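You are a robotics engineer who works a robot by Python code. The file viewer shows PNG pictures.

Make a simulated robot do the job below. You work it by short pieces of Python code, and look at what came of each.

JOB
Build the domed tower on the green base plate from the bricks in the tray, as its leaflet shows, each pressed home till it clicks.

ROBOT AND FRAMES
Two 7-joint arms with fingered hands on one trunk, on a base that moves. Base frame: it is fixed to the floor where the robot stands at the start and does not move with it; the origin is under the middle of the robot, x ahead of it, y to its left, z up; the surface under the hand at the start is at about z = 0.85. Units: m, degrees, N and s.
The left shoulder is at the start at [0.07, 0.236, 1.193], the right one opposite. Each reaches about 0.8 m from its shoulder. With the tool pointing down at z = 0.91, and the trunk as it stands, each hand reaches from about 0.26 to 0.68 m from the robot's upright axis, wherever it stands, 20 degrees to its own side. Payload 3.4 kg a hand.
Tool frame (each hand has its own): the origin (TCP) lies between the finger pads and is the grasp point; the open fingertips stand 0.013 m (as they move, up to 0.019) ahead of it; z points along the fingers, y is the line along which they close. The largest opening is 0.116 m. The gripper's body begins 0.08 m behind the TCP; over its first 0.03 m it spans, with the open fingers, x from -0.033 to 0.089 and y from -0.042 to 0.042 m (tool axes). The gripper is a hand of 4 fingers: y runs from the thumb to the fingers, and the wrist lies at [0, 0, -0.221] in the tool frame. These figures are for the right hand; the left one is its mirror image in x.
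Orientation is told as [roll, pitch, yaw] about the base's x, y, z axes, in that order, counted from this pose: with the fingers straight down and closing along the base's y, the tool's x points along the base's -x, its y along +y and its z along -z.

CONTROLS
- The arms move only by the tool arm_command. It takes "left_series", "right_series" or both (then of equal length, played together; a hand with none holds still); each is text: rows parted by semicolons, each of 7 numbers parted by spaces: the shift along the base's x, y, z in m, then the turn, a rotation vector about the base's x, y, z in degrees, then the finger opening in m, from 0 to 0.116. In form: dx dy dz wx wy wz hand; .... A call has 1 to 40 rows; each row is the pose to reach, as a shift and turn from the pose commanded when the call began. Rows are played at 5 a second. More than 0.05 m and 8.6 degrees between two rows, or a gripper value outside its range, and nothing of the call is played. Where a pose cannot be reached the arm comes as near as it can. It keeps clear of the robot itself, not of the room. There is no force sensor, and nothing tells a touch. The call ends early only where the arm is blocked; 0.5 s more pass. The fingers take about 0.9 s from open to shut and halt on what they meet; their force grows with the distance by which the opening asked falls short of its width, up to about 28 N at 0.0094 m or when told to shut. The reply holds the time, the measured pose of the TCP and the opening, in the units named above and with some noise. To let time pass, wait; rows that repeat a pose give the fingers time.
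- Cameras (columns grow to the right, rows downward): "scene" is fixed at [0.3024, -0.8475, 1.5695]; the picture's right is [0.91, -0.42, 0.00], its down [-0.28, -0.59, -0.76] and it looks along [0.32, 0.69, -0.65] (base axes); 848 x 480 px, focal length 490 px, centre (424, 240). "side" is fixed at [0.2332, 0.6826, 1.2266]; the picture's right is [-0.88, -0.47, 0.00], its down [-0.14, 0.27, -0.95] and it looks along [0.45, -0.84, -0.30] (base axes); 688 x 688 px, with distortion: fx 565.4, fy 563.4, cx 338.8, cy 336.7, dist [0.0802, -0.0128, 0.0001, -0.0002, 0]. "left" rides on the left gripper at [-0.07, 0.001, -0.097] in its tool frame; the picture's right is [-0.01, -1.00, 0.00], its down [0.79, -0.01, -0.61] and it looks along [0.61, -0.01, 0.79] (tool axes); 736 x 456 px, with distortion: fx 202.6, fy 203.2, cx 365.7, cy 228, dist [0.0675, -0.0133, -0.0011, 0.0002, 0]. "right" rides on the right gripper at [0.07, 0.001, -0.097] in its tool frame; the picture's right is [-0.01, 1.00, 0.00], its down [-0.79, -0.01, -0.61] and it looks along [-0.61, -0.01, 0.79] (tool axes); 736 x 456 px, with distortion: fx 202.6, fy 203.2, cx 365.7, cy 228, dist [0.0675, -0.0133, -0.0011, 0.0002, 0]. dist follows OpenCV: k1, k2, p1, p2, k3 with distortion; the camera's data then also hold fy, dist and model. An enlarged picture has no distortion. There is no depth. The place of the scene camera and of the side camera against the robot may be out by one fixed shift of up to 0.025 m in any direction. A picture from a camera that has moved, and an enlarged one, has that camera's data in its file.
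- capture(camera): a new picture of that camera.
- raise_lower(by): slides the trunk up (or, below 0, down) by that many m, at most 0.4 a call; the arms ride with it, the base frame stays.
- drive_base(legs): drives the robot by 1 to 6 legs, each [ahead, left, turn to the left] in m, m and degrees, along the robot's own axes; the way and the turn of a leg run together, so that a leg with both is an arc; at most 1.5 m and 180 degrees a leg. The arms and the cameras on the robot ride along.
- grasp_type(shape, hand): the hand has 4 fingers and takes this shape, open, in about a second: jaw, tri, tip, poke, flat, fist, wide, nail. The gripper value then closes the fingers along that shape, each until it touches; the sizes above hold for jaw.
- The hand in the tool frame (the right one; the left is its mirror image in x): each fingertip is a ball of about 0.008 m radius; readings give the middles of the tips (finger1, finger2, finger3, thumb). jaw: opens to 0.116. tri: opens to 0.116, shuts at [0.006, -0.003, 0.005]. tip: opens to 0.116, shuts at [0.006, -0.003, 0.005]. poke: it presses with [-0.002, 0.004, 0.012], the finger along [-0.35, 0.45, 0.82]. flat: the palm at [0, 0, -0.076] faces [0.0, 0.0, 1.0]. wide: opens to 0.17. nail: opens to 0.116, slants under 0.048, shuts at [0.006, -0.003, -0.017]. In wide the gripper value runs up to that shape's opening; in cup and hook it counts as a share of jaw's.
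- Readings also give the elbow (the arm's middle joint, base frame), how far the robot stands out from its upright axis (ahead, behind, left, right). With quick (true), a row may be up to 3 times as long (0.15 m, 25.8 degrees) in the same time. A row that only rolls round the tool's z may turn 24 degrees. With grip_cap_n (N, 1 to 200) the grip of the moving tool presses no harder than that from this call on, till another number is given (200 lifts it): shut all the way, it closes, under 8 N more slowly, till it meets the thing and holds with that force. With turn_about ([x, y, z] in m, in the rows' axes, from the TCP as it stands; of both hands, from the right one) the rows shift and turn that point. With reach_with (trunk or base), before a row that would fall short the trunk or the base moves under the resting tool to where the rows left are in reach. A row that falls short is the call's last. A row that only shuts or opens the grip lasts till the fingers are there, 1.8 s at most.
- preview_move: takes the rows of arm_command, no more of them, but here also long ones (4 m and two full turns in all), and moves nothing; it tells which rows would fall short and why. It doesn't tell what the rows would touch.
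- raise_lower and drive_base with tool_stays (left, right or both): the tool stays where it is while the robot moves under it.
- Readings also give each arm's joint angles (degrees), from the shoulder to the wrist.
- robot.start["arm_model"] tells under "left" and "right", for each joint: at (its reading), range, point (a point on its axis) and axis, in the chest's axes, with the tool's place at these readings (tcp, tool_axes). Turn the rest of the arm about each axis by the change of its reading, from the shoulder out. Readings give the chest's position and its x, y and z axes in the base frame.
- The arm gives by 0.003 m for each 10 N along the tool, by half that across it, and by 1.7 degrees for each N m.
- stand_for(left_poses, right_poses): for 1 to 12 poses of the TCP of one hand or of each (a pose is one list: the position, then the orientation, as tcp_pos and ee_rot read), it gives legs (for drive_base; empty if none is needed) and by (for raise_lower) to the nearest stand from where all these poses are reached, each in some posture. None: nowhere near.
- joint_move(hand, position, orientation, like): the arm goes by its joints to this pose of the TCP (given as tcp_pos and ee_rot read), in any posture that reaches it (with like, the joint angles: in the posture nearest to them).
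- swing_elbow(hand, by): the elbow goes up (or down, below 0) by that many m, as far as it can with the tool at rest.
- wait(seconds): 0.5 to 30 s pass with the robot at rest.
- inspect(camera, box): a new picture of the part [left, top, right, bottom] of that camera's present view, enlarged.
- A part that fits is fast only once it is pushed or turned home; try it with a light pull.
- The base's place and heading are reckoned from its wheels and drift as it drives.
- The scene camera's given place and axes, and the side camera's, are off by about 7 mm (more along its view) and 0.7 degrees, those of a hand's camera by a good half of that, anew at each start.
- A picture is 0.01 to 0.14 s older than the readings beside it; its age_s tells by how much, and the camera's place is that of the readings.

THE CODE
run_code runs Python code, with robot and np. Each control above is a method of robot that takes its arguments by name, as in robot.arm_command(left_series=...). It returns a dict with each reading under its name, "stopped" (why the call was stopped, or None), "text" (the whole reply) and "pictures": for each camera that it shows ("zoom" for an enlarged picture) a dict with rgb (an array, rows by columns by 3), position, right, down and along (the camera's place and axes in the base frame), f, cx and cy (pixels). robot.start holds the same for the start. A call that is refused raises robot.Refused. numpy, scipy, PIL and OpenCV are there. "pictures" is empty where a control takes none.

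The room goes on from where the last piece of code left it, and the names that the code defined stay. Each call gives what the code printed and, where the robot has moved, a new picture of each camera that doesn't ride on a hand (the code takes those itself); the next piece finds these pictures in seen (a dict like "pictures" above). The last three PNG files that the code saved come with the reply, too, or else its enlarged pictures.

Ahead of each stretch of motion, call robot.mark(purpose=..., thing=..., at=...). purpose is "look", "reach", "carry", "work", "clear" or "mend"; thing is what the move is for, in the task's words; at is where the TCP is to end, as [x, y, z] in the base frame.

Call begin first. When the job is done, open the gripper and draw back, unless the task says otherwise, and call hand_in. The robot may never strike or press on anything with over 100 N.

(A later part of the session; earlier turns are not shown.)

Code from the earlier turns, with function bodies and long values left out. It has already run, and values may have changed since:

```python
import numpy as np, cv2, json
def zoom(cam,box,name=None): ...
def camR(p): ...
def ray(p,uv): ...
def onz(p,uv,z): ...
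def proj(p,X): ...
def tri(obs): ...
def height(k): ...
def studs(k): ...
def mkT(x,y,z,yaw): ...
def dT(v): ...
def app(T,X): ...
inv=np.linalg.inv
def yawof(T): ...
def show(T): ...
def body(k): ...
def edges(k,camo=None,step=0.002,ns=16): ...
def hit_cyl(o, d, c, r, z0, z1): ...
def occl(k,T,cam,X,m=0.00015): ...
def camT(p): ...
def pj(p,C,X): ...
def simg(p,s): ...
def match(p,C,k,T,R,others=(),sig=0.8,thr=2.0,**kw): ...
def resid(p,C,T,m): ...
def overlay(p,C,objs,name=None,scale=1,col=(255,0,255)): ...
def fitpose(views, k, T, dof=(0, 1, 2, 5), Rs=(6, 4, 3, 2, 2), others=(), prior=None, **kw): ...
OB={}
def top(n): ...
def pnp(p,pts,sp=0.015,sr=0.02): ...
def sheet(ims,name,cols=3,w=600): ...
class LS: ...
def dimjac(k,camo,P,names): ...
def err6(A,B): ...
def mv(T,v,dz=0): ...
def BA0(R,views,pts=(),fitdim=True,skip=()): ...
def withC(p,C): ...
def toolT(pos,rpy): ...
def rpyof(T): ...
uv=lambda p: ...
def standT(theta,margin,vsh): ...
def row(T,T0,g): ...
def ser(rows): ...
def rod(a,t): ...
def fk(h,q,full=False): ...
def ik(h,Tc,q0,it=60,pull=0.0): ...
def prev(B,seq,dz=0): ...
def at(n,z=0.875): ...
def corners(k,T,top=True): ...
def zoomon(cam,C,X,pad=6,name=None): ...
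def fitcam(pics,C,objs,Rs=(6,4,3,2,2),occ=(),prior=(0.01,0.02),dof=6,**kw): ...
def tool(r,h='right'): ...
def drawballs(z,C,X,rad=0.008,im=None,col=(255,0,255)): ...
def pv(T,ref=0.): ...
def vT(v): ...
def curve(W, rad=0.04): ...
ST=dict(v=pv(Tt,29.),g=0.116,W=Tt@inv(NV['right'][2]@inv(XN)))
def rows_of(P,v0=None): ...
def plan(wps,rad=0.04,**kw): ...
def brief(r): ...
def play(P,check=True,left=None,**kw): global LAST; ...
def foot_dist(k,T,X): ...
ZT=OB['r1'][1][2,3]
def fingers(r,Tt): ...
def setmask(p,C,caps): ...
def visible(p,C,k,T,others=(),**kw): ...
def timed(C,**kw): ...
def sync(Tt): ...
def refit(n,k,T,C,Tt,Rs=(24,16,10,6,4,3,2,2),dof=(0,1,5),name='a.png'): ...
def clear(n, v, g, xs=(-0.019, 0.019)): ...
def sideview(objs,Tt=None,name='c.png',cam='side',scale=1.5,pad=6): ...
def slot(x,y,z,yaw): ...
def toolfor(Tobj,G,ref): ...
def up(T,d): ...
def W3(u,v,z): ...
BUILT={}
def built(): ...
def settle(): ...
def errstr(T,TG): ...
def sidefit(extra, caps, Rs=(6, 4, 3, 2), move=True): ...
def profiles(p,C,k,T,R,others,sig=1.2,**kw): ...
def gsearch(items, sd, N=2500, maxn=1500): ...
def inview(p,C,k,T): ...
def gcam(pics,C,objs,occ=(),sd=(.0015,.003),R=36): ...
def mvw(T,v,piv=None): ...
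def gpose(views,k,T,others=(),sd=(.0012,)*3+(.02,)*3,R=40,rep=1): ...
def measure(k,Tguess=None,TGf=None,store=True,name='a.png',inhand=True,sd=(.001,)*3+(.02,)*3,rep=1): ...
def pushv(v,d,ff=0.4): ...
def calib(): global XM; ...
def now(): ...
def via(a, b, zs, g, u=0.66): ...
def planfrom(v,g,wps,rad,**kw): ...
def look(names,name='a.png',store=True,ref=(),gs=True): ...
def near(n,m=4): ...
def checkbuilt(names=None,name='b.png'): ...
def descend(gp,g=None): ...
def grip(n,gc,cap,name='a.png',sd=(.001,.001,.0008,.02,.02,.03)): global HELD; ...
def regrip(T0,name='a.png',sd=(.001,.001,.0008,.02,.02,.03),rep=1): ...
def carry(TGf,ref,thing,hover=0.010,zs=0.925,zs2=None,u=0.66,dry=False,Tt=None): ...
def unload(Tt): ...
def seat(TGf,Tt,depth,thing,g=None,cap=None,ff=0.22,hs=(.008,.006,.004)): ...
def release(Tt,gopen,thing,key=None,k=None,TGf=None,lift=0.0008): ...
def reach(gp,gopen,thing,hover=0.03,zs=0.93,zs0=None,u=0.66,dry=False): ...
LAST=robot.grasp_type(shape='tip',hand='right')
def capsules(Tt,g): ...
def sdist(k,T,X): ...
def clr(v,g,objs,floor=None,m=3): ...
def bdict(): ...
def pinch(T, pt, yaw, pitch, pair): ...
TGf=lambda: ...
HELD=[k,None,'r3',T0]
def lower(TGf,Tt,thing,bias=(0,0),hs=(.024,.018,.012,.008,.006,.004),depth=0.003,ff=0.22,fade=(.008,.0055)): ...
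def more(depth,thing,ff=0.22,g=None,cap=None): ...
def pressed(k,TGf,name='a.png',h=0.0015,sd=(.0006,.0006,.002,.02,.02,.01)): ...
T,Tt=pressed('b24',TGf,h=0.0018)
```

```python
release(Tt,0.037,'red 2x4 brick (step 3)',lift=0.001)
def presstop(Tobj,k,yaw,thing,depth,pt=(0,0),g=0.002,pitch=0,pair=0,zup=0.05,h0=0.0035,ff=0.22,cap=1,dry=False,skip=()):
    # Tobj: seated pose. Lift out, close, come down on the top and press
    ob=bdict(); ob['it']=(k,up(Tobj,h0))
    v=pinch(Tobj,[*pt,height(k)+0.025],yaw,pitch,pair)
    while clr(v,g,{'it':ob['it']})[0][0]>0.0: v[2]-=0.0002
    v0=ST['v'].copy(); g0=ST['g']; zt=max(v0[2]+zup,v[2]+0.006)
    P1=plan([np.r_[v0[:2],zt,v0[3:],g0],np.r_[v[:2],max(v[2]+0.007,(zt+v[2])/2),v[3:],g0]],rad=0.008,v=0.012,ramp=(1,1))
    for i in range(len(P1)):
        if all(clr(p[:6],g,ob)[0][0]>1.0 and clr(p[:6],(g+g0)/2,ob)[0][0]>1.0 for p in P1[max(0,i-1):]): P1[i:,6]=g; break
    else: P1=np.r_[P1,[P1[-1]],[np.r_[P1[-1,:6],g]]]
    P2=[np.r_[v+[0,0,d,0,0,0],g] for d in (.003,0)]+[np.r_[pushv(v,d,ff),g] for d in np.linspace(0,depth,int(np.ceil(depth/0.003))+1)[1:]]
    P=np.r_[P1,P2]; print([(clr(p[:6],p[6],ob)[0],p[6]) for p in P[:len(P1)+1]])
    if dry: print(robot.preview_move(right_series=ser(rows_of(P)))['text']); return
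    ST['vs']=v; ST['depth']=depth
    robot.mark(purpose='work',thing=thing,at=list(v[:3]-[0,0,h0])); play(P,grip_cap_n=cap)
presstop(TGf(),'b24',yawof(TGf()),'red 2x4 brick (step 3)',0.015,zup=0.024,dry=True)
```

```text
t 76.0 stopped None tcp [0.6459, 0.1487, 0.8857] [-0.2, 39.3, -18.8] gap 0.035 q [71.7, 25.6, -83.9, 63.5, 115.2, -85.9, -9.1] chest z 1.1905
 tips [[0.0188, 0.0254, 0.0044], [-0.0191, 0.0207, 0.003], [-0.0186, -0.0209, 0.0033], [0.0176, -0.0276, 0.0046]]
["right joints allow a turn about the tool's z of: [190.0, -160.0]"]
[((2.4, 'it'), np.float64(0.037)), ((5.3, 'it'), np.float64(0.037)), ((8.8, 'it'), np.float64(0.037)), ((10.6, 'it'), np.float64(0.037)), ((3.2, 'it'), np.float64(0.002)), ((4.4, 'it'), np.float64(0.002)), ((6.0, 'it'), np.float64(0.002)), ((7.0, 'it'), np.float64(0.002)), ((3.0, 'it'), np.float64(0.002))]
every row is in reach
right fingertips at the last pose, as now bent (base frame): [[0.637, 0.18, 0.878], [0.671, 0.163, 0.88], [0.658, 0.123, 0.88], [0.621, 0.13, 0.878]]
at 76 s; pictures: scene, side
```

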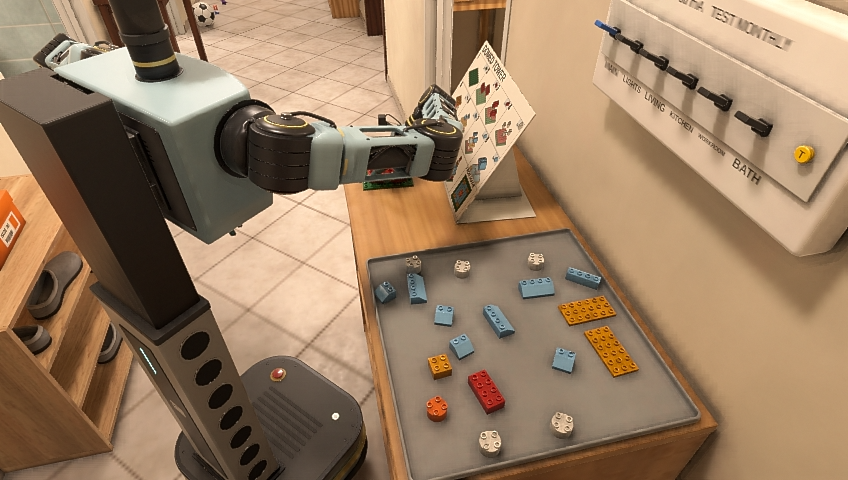

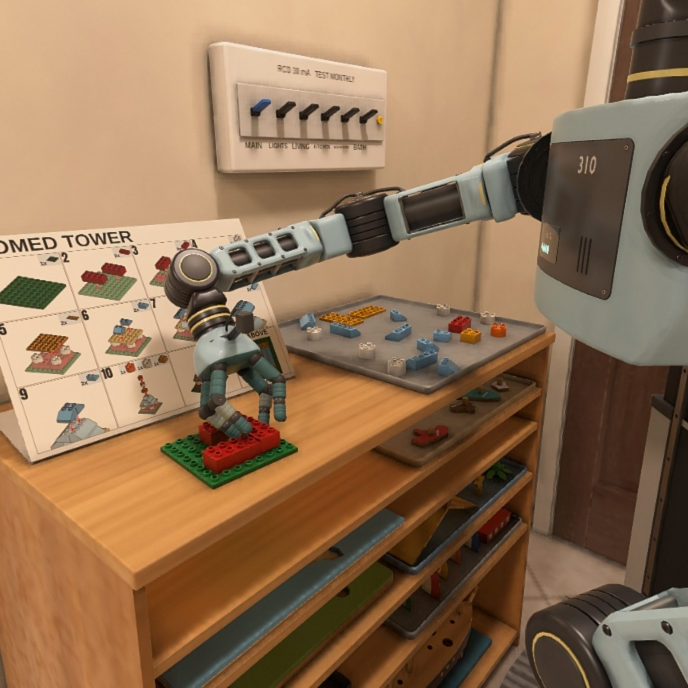

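```python
checkbuilt(names=[],name=None)
def topose(Tobj,k,yaw,pt=(0,0),g=0.002,pitch=0,pair=0,h0=0.0035):
    v=pinch(Tobj,[*pt,height(k)+0.025],yaw,pitch,pair)
    while clr(v,g,{'it':(k,up(Tobj,h0))})[0][0]>0.0: v[2]-=0.0002
    return v
def overtop(Tobj,k,v,thing,g=0.002,zup=0.024,h0=0.0035,cap=1,hov=0.007):
    ob=bdict(); ob['it']=(k,up(Tobj,h0)); v0=ST['v'].copy(); g0=ST['g']; zt=max(v0[2]+zup,v[2]+hov)
    P1=plan([np.r_[v0[:2],zt,v0[3:],g0],np.r_[v[:2],v[2]+hov,v[3:],g0]],rad=0.006,v=0.011,ramp=(1,1))
    for i in range(len(P1)):
        if all(clr(p[:6],g,ob)[0][0]>2.0 and clr(p[:6],(g+g0)/2,ob)[0][0]>2.0 for p in P1[max(0,i-1):]): P1[i:,6]=g; break
    else: P1=np.r_[P1,[P1[-1]],[np.r_[P1[-1,:6],g]]]
    print([(clr(p[:6],p[6],ob)[0],p[6]) for p in P1])
    robot.mark(purpose='reach',thing=thing,at=list(v[:3])); play(P1,grip_cap_n=cap)
def push(v,Tt,depth,thing,ff=0.22):
    sync(Tt); g=ST['g']
    P=[np.r_[v+[0,0,d,0,0,0],g] for d in (.003,0)]+[np.r_[pushv(v,d,ff),g] for d in np.linspace(0,depth,int(np.ceil(depth/0.003))+1)[1:]]
    ST['vs']=v; ST['depth']=depth; robot.mark(purpose='work',thing=thing,at=list(v[:3]-[0,0,.0035])); play(np.array(P),check=False)
v=topose(TGf(),'b24',yawof(TGf()))
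overtop(TGf(),'b24',v,'red 2x4 brick (step 3)',zup=0.027)
checkbuilt(names=[],name=None)
T,Tt=pressed('b24',TGf,h=0.0038)
```

```text
plate d(mm) 1.34 1.34 -0.03  rot -0.00 0.00 0.90 [(1129, 1286, 0.15)]
[((1.9, 'it'), np.float64(0.037)), ((4.9, 'it'), np.float64(0.037)), ((9.7, 'it'), np.float64(0.037)), ((11.4, 'it'), np.float64(0.037)), ((4.8, 'it'), np.float64(0.002)), ((5.2, 'it'), np.float64(0.002)), ((6.3, 'it'), np.float64(0.002)), ((7.0, 'it'), np.float64(0.002))]
t 78.2 stopped None tcp [0.6459, 0.1483, 0.9058] [-0.3, -0.1, -17.9] gap 0.0 q [86.9, 24.9, -97.8, 90.9, 86.9, -81.2, 23.1] chest z 1.1952
 tips [[0.0192, 0.0093, 0.0056], [-0.0187, 0.0094, 0.0054], [-0.0193, -0.0088, 0.0053], [0.0176, -0.0046, 0.0042]]
["right joints allow a turn about the tool's z of: [150.0, -190.0]"]
plate d(mm) -0.04 0.03 -0.00  rot 0.00 -0.00 -0.00 [(1152, 1318, 0.16)]
plate d(mm) -0.01 -0.00 0.00  rot 0.00 0.00 -0.01 [(647, 658, 0.14)]
cam vs guess [ 0.62 -0.27  0.84  0.    0.07  0.09] 0.377 {'n': 1233, 'med': 0.42, 'sd': array([0.14, 0.12, 0.05, 0.05, 0.05, 0.03])}
OFFSET  : d(mm) -0.05 -0.02 3.18  rot -0.68 1.53 0.10 0.387 [(284, 285, 0.42), (383, 384, 0.17)]
tool-cmd [ 0.38 -0.54  0.41 -0.15 -0.14 -0.06]
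in hand [0.0007 0.0005 0.0452 | 179.47 -1.68 179.85]
[[-19.6, 8.5, 39.1], [18.3, 8.4, 40.5], [18.8, -9.8, 40.4], [-18.1, -5.5, 40.5]]
at 78 s; pictures: scene, side, a.png
```

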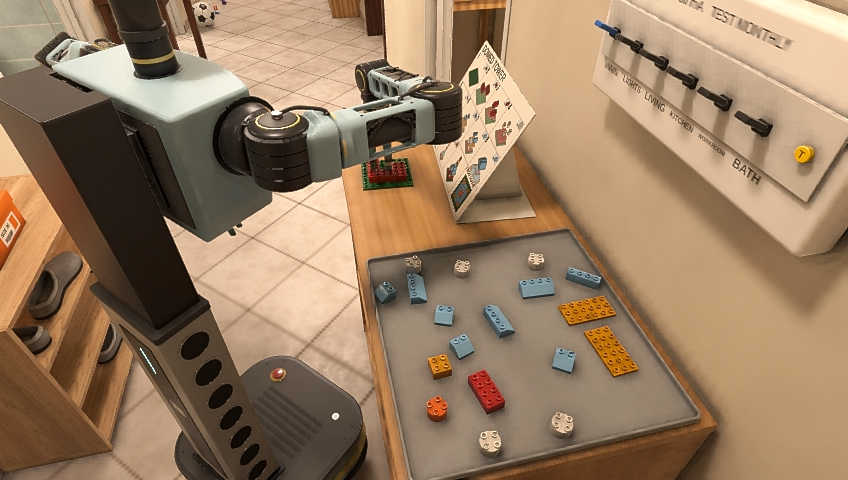

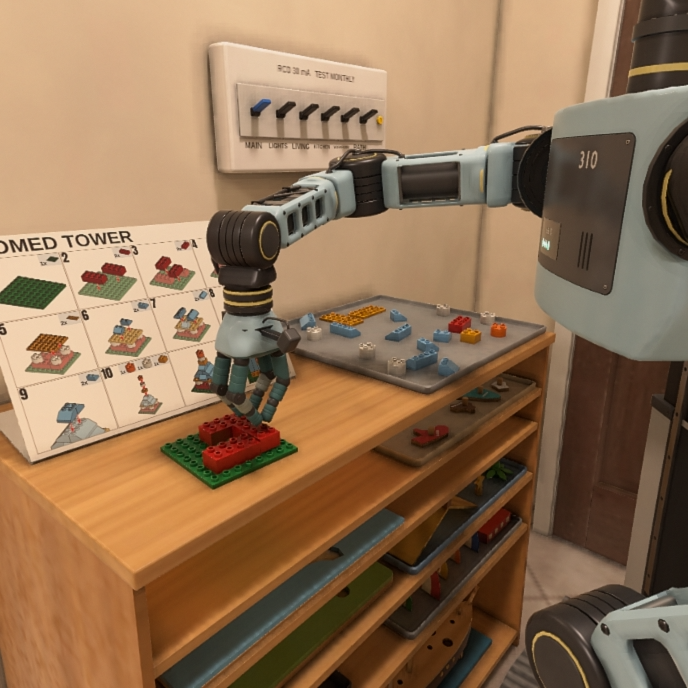

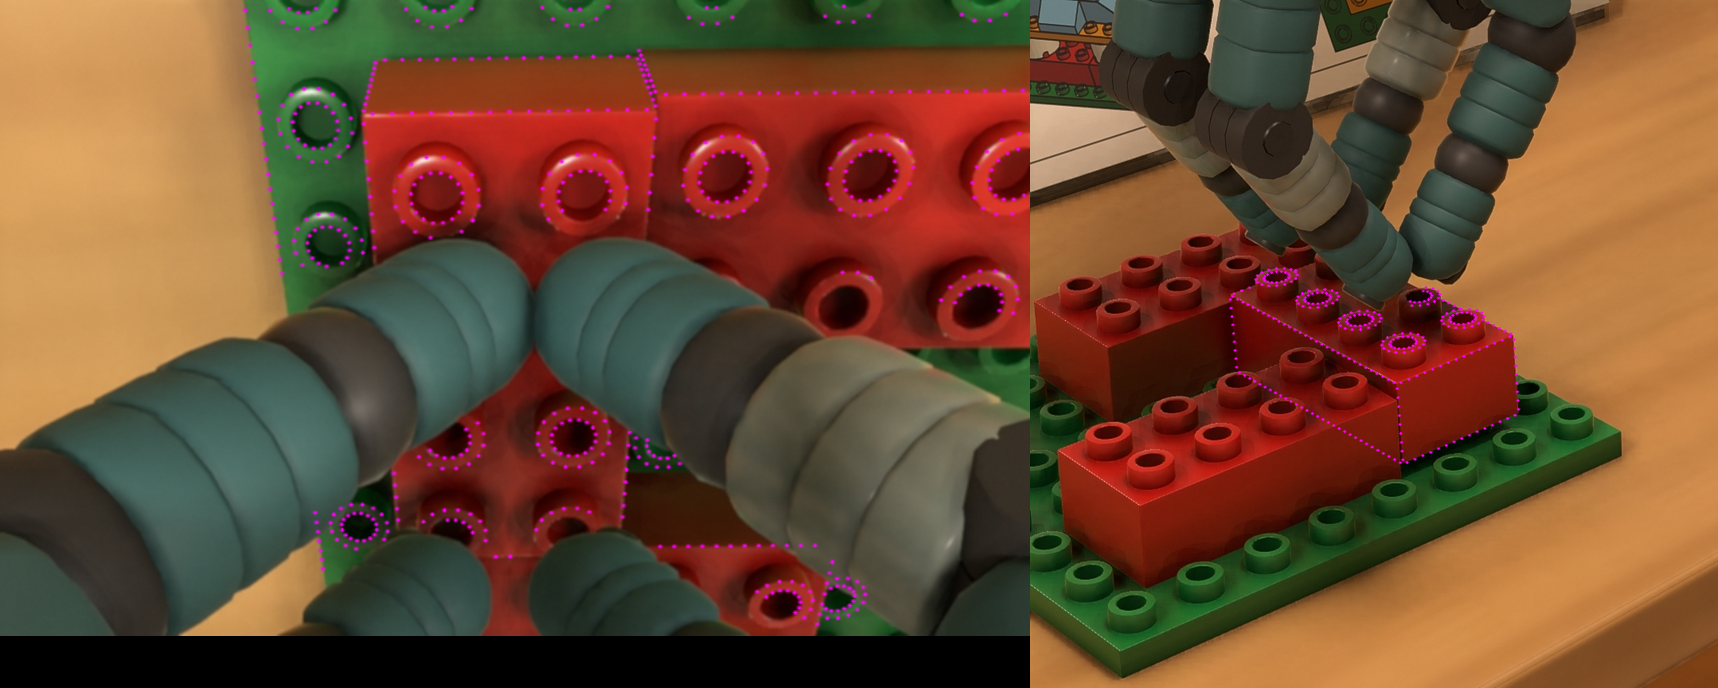

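```python
v=topose(TGf(),'b24',yawof(TGf()))
push(v,Tt,0.015,'red 2x4 brick (step 3)')
T,Tt=pressed('b24',TGf,h=0.0015)
```

```text
t 80.0 stopped None tcp [0.6448, 0.15, 0.8939] [0.0, 0.4, -17.7] gap 0.0 q [85.1, 24.2, -98.0, 88.6, 86.3, -79.9, 21.6] chest z 1.1958
 tips [[0.0187, 0.0075, 0.0053], [-0.0189, 0.006, 0.0041], [-0.0192, -0.0074, 0.0035], [0.0182, -0.0045, 0.0051]]
["right joints allow a turn about the tool's z of: [150.0, -190.0]"]
plate d(mm) -0.02 0.02 0.00  rot 0.00 0.00 -0.01 [(648, 658, 0.14)]
cam vs guess [-0.43  0.82 -0.59 -0.03  0.13  0.06] 0.369 {'n': 1099, 'med': 0.48, 'sd': array([0.13, 0.12, 0.05, 0.05, 0.05, 0.03])}
OFFSET  : d(mm) 0.04 -0.01 0.64  rot -1.27 -0.33 0.22 0.353 [(243, 247, 0.44), (213, 214, 0.27)]
tool-cmd [-2.79 -0.07 10.92  0.08  0.33  0.12]
in hand [-0.0003 -0.0012 0.0363 | 178.65 0.66 179.89]
[[-18.7, 8.0, 31.4], [19.0, 6.5, 32.1], [19.2, -7.0, 32.4], [-18.2, -4.0, 31.3]]
at 80 s; pictures: scene, side, a.png
```

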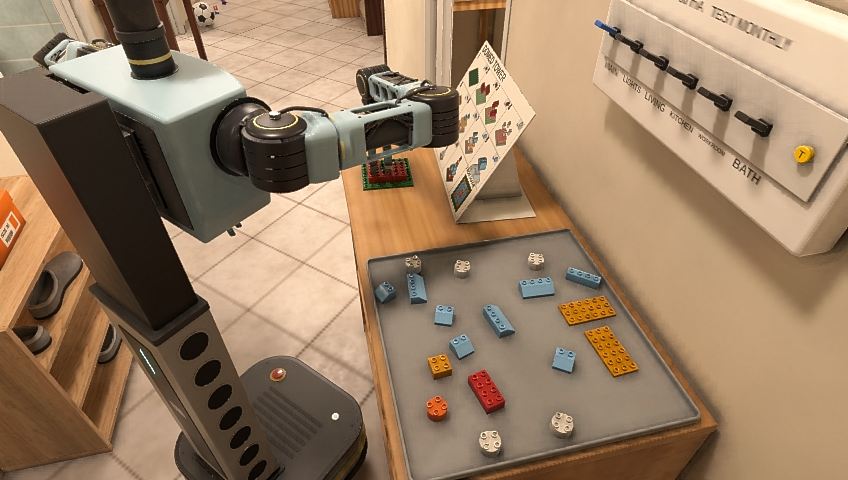

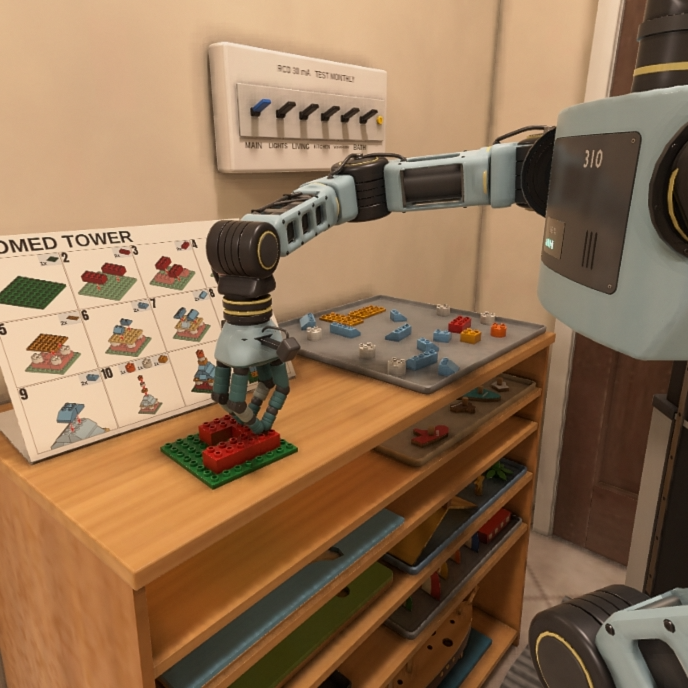

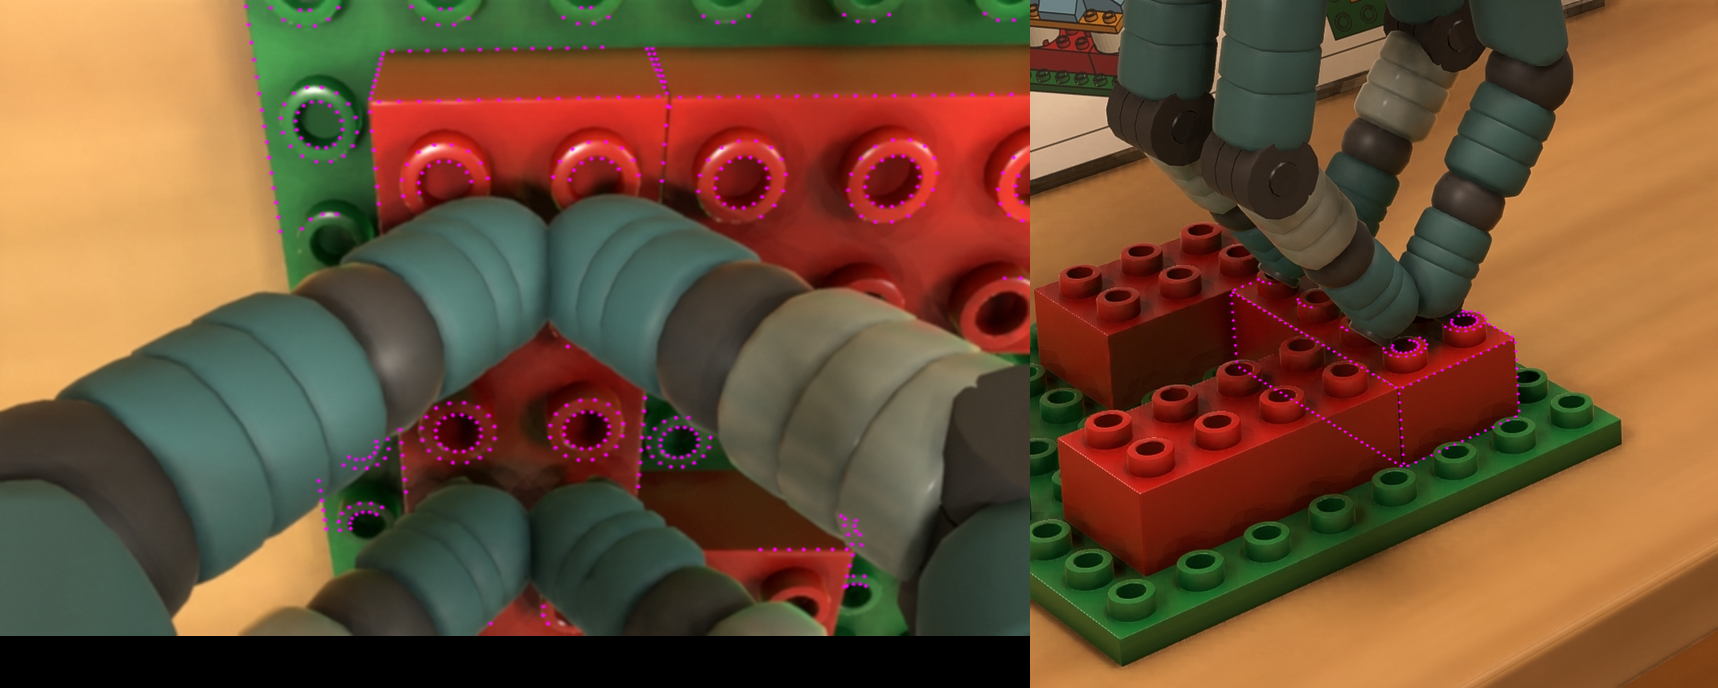

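```python
more(0.020,'red 2x4 brick (step 3)',ff=0.25)
T,Tt=pressed('b24',TGf,h=0.0005)
```

```text
t 80.7 stopped None tcp [0.6448, 0.1516, 0.8929] [0.0, 0.5, -17.6] gap 0.0 q [84.9, 24.0, -97.8, 88.1, 86.3, -79.8, 21.1] chest z 1.1956
 tips [[0.0186, 0.0071, 0.0051], [-0.0189, 0.006, 0.0041], [-0.0189, -0.0076, 0.0044], [0.0182, -0.0045, 0.0051]]
["right joints allow a turn about the tool's z of: [150.0, -190.0]"]
plate d(mm) -0.01 0.06 0.00  rot 0.00 0.00 -0.01 [(650, 658, 0.14)]
cam vs guess [ 0.04 -0.21 -0.26 -0.13  0.07  0.21] 0.391 {'n': 1115, 'med': 0.43, 'sd': array([0.12, 0.12, 0.05, 0.05, 0.05, 0.03])}
OFFSET  : d(mm) 0.01 0.06 0.12  rot 0.07 -0.01 0.18 0.387 [(217, 219, 0.46), (210, 210, 0.21)]
tool-cmd [-3.77 -0.52 15.3   0.14  0.53  0.18]
in hand [-0.0003 -0.0013 0.0362 | 179.93 0.54 179.99]
[[-18.6, 8.3, 31.3], [19.0, 7.2, 31.9], [18.9, -6.4, 31.6], [-18.2, -3.3, 31.2]]
at 81 s; pictures: scene, side, a.png
```

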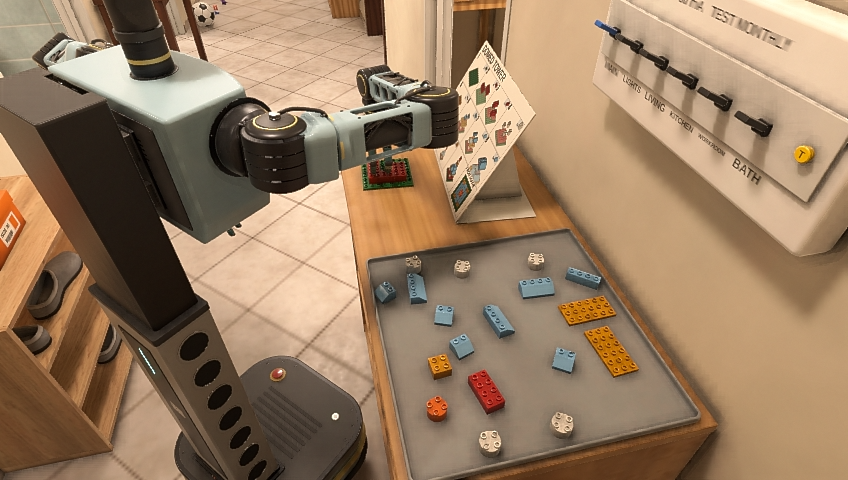

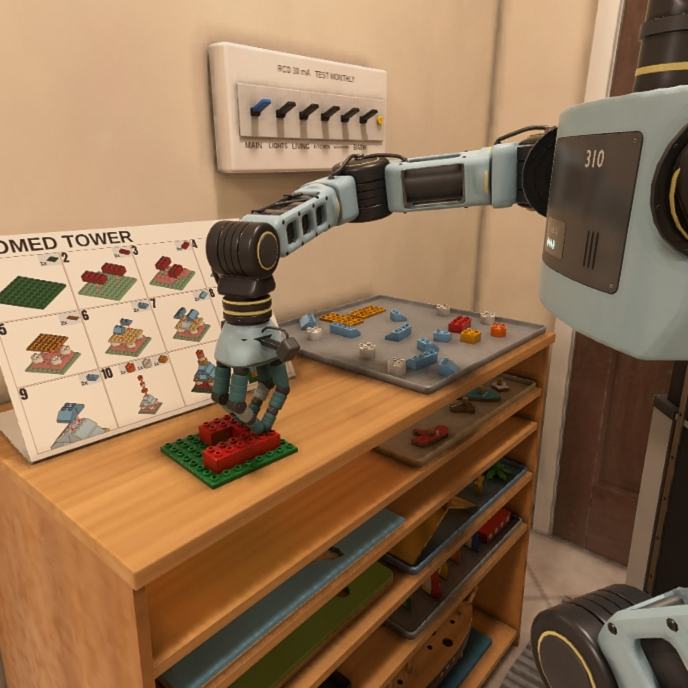

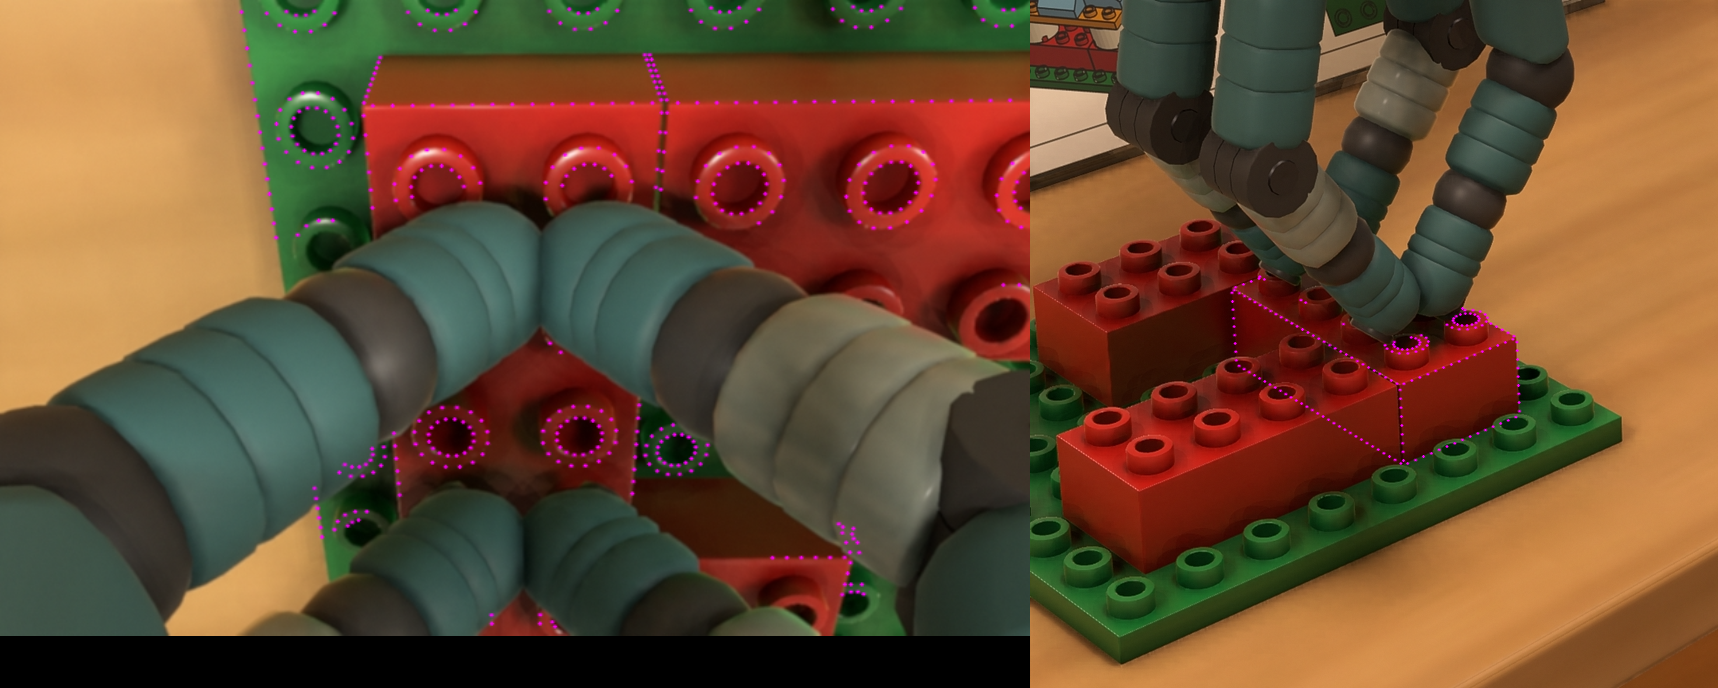

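```python
def unpress(Tt,thing,key=None,k=None,TGf=None,lift=0.008):
    vn=pv(Tt,ST['v'][5]); vn[3:]=ST['v'][3:]; va=ST['v'].copy(); g=ST['g']
    n=max(1,int(np.ceil((vn[2]-va[2])/0.0055)))
    P=np.array([np.r_[va+(vn-va)*s,g] for s in np.arange(1,n+1)/n]+[np.r_[vn+[0,0,lift,0,0,0],g]])
    if key: BUILT[key]=(k,inv(OB['base'][1])@TGf())
    ST['pre']=P
def reach(gp,gopen,thing,hover=0.03,zs=0.93,zs0=None,u=0.66,dry=False,floor=None):
    pre=ST.get('pre'); v0=(ST['v'] if pre is None else pre[-1,:6]).copy(); g=ST['g']; zs0=zs if zs0 is None else zs0
    vi=via(v0,gp,zs,gopen,u); vi[0][2]=zs0
    if len(vi)>1: vi[1][2]=(zs+zs0)/2
    wps=[np.r_[v0[:2],max(zs0,v0[2]+.004),v0[3:],g]]+vi+[np.r_[gp[:2],max(zs,gp[2]+hover+0.012),gp[3:],gopen],np.r_[gp+[0,0,hover,0,0,0],gopen]]
    P=planfrom(v0,g,wps,rad=[.018]+[.1]*len(vi)+[.02],ramp=(3,3) if pre is None else (2,3))
    ob=dict(OB); ob.update(bdict()); print('rows',len(P),'clear',min(clr(p[:6],p[6],ob)[0] for p in P[2:]))
    if pre is not None: P=np.r_[pre,P]
    if dry: print(robot.preview_move(right_series=ser(rows_of(P)))['text']); return
    robot.mark(purpose='reach',thing=thing,at=list(gp[:3])); play(P); ST['pre']=None
unpress(Tt,'','C','b24',TGf)
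T=OB['r2'][1]; gp=pinch(T,[-0.0108,0,0.0118],yawof(T),-34,1); print(gp,clr(gp,0.042,OB,ZT,4))
TGf=lambda:slot(16,32,0,0)
for g in (.018,.037): print(clr(pinch(up(TGf(),.0035),[-0.012,0,0.015],yawof(TGf()),-38,1),g,bdict()))
reach(gp,0.042,'red 2x4 brick (step 3)',zs=0.935,dry=True)
```

```text
[  0.5609  -0.4945   0.8819   0.     -34.     -90.8146] [(2.3, 'floor'), (5.3, 'r2'), (20.7, 'or'), (22.4, 'ye')]
[(3.4, 'B'), (4.7, 'base'), (7.2, 'A')]
[(3.5, 'B'), (4.8, 'base'), (6.7, 'A')]
rows 19 clear (16.8, 'r2')
every row is in reach
right fingertips at the last pose, as now bent (base frame): [[0.573, -0.483, 0.897], [0.572, -0.514, 0.919], [0.558, -0.514, 0.919], [0.561, -0.483, 0.897]]
at 81 s; pictures: scene, side
```

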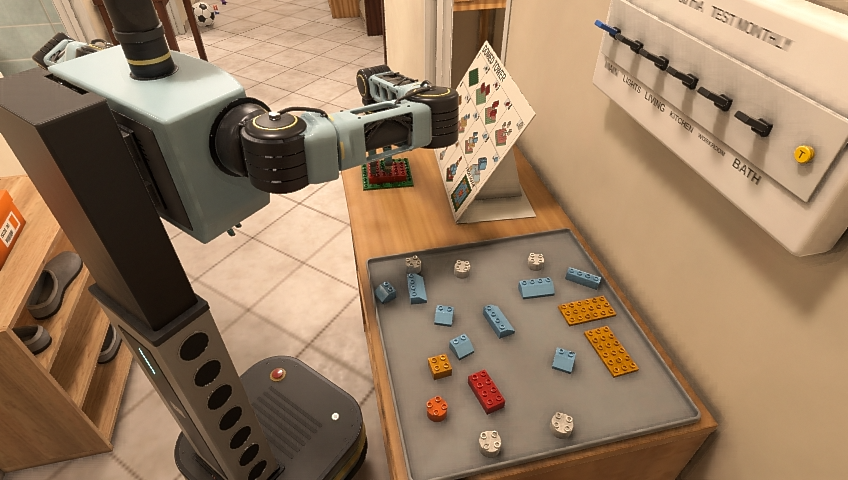

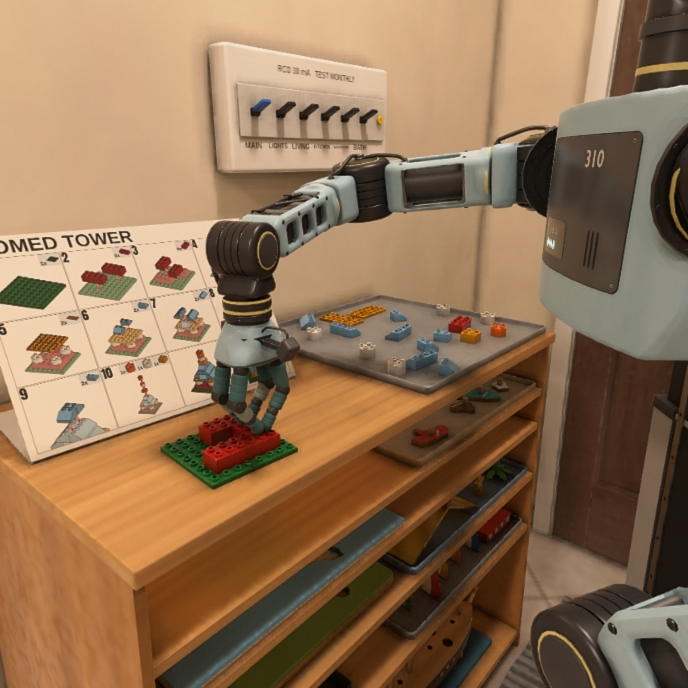

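```python
def reach(gp,gopen,thing,hover=0.03,zs=0.93,zs0=None,u=0.66,dry=False):
    pre=ST.get('pre'); v0=(ST['v'] if pre is None else pre[-1,:6]).copy(); g=ST['g']; zs0=zs if zs0 is None else zs0
    vi=via(v0,gp,zs,gopen,u); vi[0][2]=zs0
    if len(vi)>1: vi[1][2]=(zs+zs0)/2
    h1=max(hover,0.024)
    wps=[np.r_[v0[:2],max(zs0,v0[2]+.004),v0[3:],g]]+vi+[np.r_[gp[:2],max(zs,gp[2]+h1+0.015),gp[3:],gopen],np.r_[gp+[0,0,h1,0,0,0],gopen]]
    P=planfrom(v0,g,wps,rad=[.018]+[.1]*len(vi)+[.02],ramp=(3,3) if pre is None else (2,3))
    if hover<h1: P=np.r_[P,[np.r_[gp+[0,0,hover+(h1-hover)*s,0,0,0],gopen] for s in (.68,.38,.13,0)]]
    ob=dict(OB); ob.update(bdict()); print('rows',len(P),'clear',min(clr(p[:6],p[6],ob)[0] for p in P[2:]))
    if pre is not None: P=np.r_[pre,P]
    if dry: print(robot.preview_move(right_series=ser(rows_of(P)))['text']); return
    robot.mark(purpose='reach',thing=thing,at=list(gp[:3]))
    if len(P)>40: play(P[:len(P)-40]); P=P[len(P)-40:]
    play(P); ST['pre']=None
def tipsin(T,Tt): print('tips in piece',(app(inv(T),app(Tt,LAST['right_fingertips']))*1000).round(1).tolist())
reach(gp,0.046,'red 2x4 brick (step 3)',zs=0.935,hover=0.0005)
Z,C,Cn,Tt=look(near('r2')); tipsin(OB['r2'][1],Tt); checkbuilt(['C'])
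```

```text
rows 23 clear (7.3, 'r2')
t 87.1 stopped None tcp [0.5658, -0.495, 0.8813] [-0.4, -33.9, -90.8] gap 0.0464 q [81.5, 136.1, -113.6, 131.6, 44.5, -82.7, 36.4] chest z 1.1899
 tips [[0.0189, 0.031, 0.005], [-0.02, 0.0306, 0.0053], [-0.0186, -0.0304, 0.0033], [0.0181, -0.0306, 0.0041]]
["right joints allow a turn about the tool's z of: [150.0, -280.0]"]
cam vs guess [ 0.18  0.05  0.42 -0.03  0.12 -0.01] 0.346 {'n': 1548, 'med': 0.54, 'sd': array([0.06, 0.05, 0.04, 0.02, 0.03, 0.02])}
tool-cmd [-0.15  0.54 -0.93 -0.43  0.19  0.17]
tips in piece [[-11.2, 30.8, 11.1], [21.3, 30.5, 32.5], [19.0, -30.5, 33.8], [-11.1, -30.8, 12.7]]
plate d(mm) 0.30 0.14 -0.10  rot -0.00 -0.00 -0.00 [(1030, 1036, 0.12)]
C height error mm 0.11 0.39 [(441, 441, 0.16)]
at 87 s; pictures: scene, side, a.png, b.png
```

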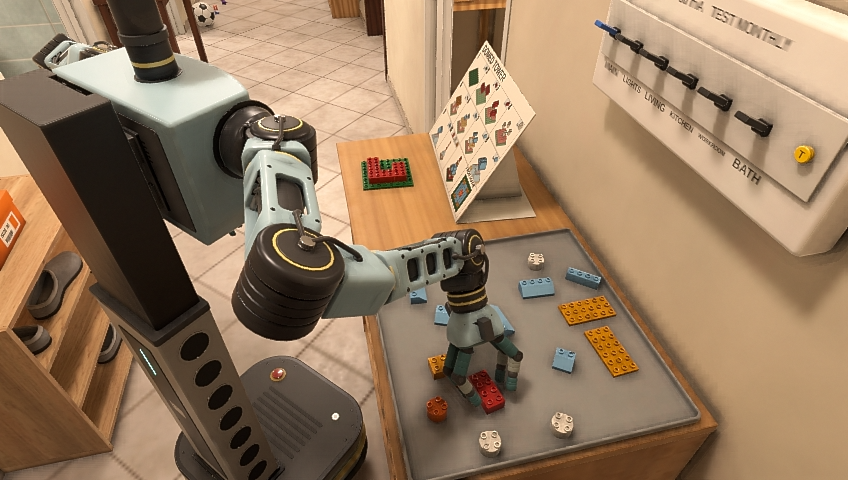

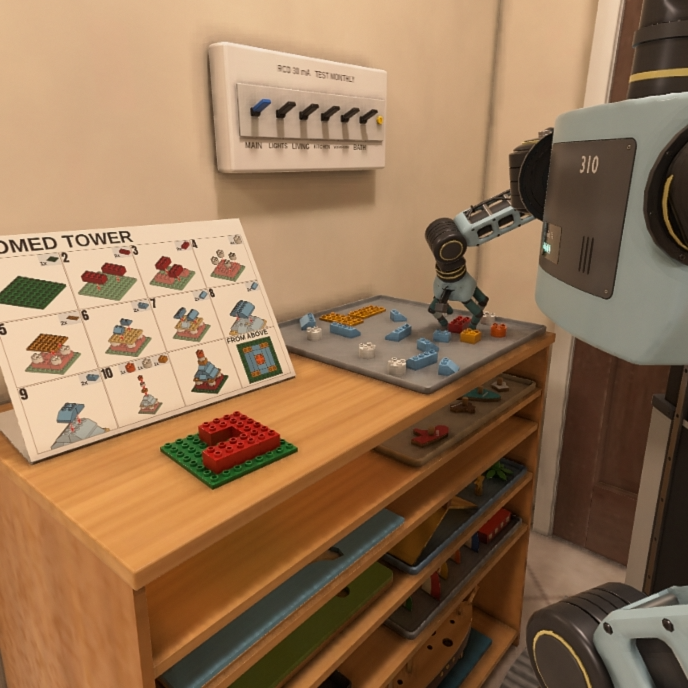

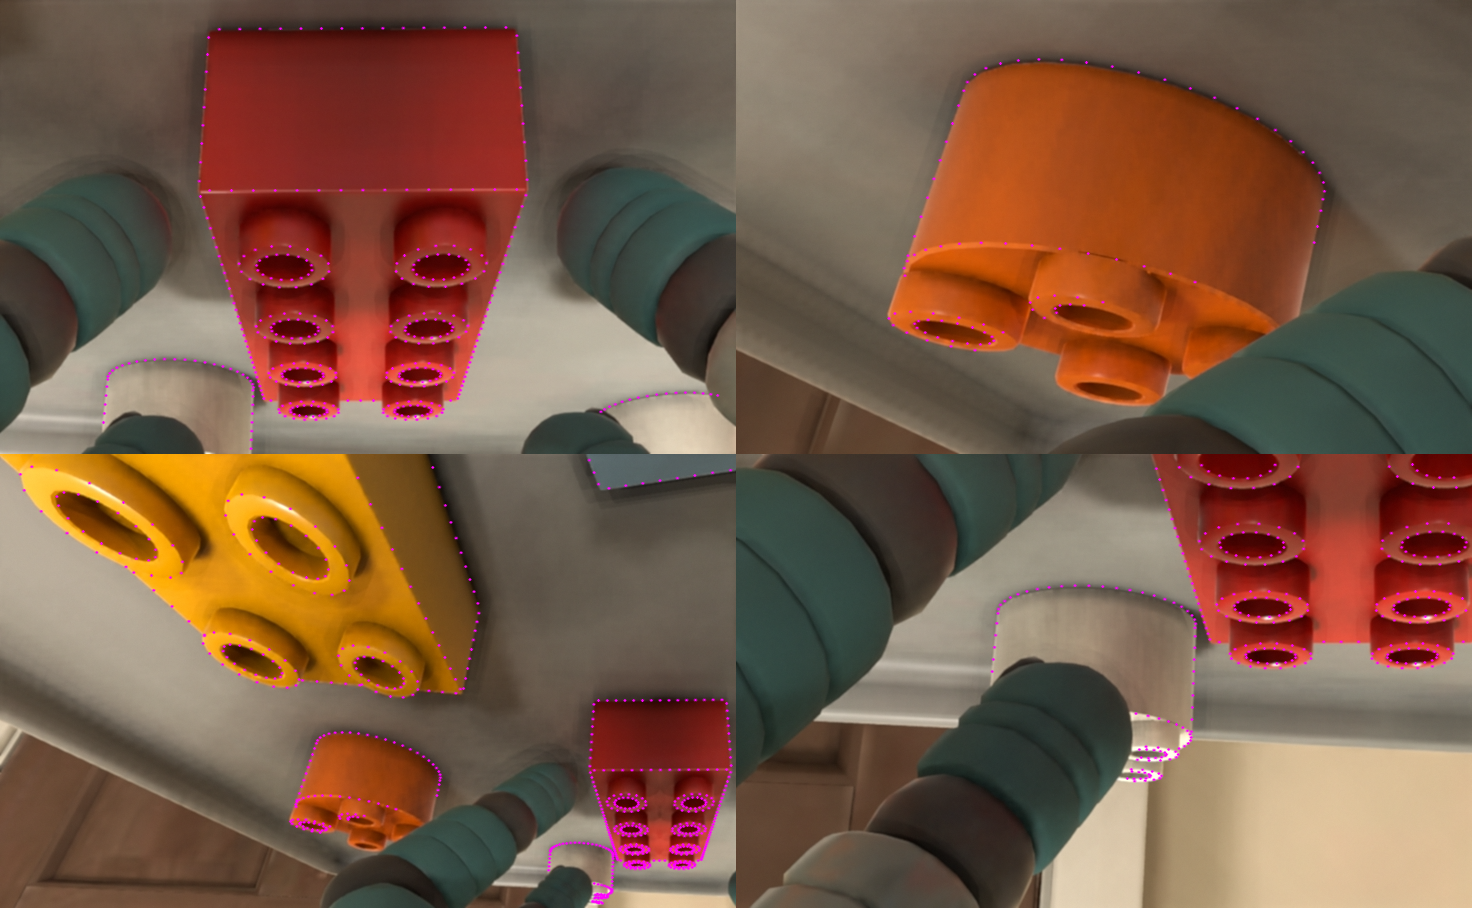

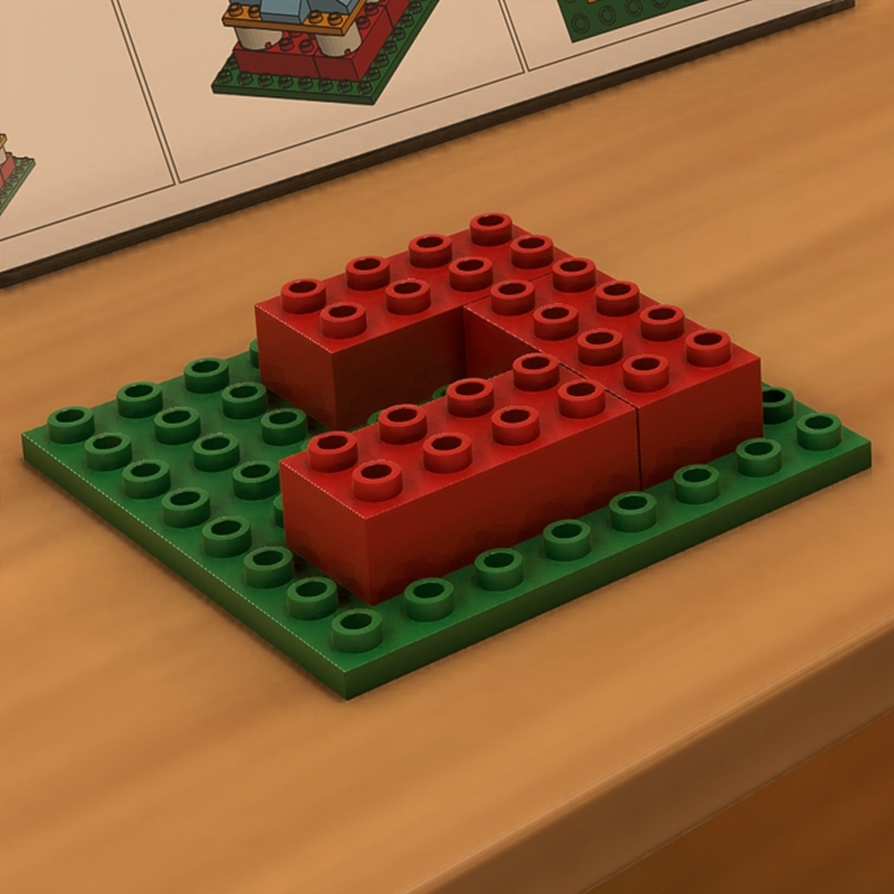

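```python
sync(Tt)
T,Tt=grip('r2',0.018,4)
```

```text
t 88.5 stopped None tcp [0.5657, -0.4939, 0.8844] [-0.4, -33.8, -90.8] gap 0.0247 q [81.5, 136.4, -113.2, 131.8, 44.9, -82.8, 36.1] chest z 1.1898
 tips [[0.0188, 0.0189, 0.0038], [-0.0189, 0.013, 0.0022], [-0.0194, -0.0134, 0.0027], [0.0179, -0.0191, 0.0042]]
["right joints allow a turn about the tool's z of: [150.0, -280.0]"]
moved d(mm) 0.02 -0.51 -0.14  rot -0.27 0.16 0.40 0.399 [(394, 405, 0.33)]
in hand [0.0148 0.0005 0.0242 | -179.47 -33.48 179.45] tool-cmd [-0.23  2.4   2.26 -0.13  0.12  0.08]
[[-14.5, 18.6, 14.8], [16.0, 12.5, 36.9], [16.5, -13.9, 36.9], [-13.8, -19.5, 15.1]]
at 88 s; pictures: scene, side, a.png
```

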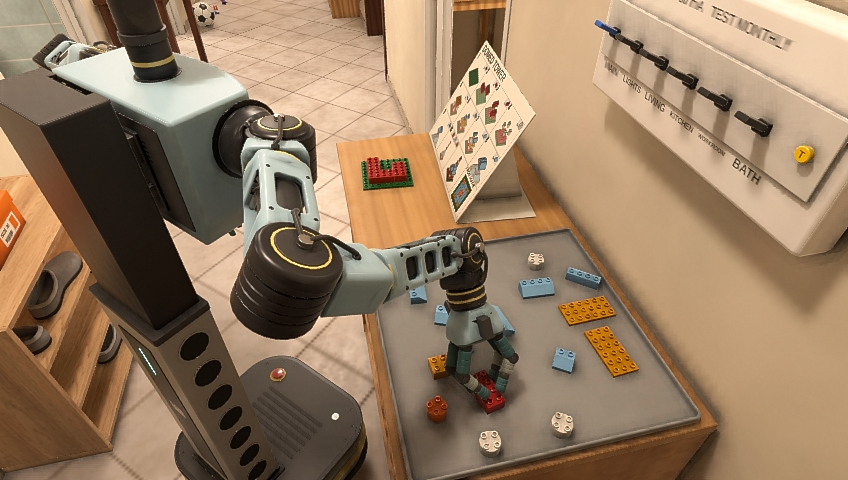

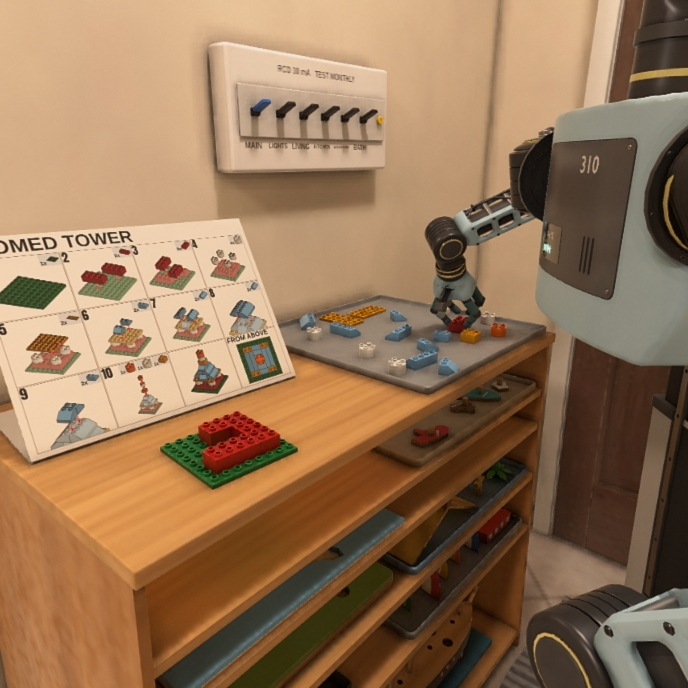

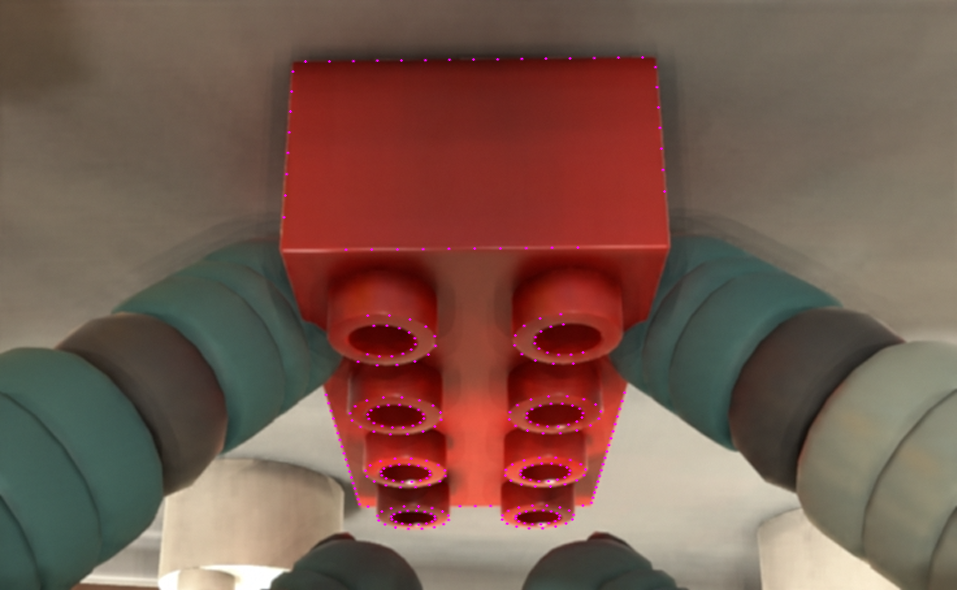

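```python
carry(TGf,-18,'red 2x4 brick (step 3)',hover=0.029,zs=0.94,u=0.67)
T,Tt=measure('b24',TGf=TGf,sd=(.001,.001,.0015,.03,.06,.03),rep=2); tipsin(T,Tt)
print(clr(toolfor(up(TGf(),.003),HELD[1],-18),0.018,bdict()),clr(toolfor(up(TGf(),.003),HELD[1],-18),0.037,bdict()))
```

```text
rows 22 to [  0.6882   0.2022   0.914   -0.2705 -33.485  -18.0079]
t 94.1 stopped None tcp [0.6942, 0.1997, 0.9148] [0.1, -33.5, -18.1] gap 0.022 q [90.3, 3.2, -106.8, 76.6, 65.5, -91.5, 33.6] chest z 1.1915
 tips [[0.0192, 0.0189, 0.0044], [-0.0185, 0.0102, 0.0034], [-0.0194, -0.0133, 0.0034], [0.0176, -0.0198, 0.0039]]
["right joints allow a turn about the tool's z of: [180.0, -200.0]"]
plate d(mm) -0.15 0.10 0.00  rot 0.00 0.00 -0.01 [(612, 631, 0.17)]
  plate pose updated
cam vs guess [-0.03 -0.28  0.44 -0.05  0.05  0.12] 0.334 {'n': 2671, 'med': 0.42, 'sd': array([0.08, 0.08, 0.04, 0.04, 0.03, 0.03])}
OFFSET  : d(mm) -3.57 -0.21 24.94  rot 0.21 14.11 -0.42 0.312 [(381, 383, 0.56), (303, 308, 0.28)]
tool-cmd [ 0.57 -0.51  0.64  0.56 -0.15 -0.15]
in hand [0.0211 0.0005 0.0257 | 179.77 -47.74 -179.75]
tips in piece [[-14.5, 18.4, 15.8], [10.1, 9.7, 44.3], [10.8, -13.8, 45.0], [-13.7, -20.3, 17.2]]
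[(2.5, 'A'), (4.8, 'B'), (5.2, 'base')] [(2.2, 'A'), (4.9, 'B'), (5.4, 'base')]
at 94 s; pictures: scene, side, a.png
```

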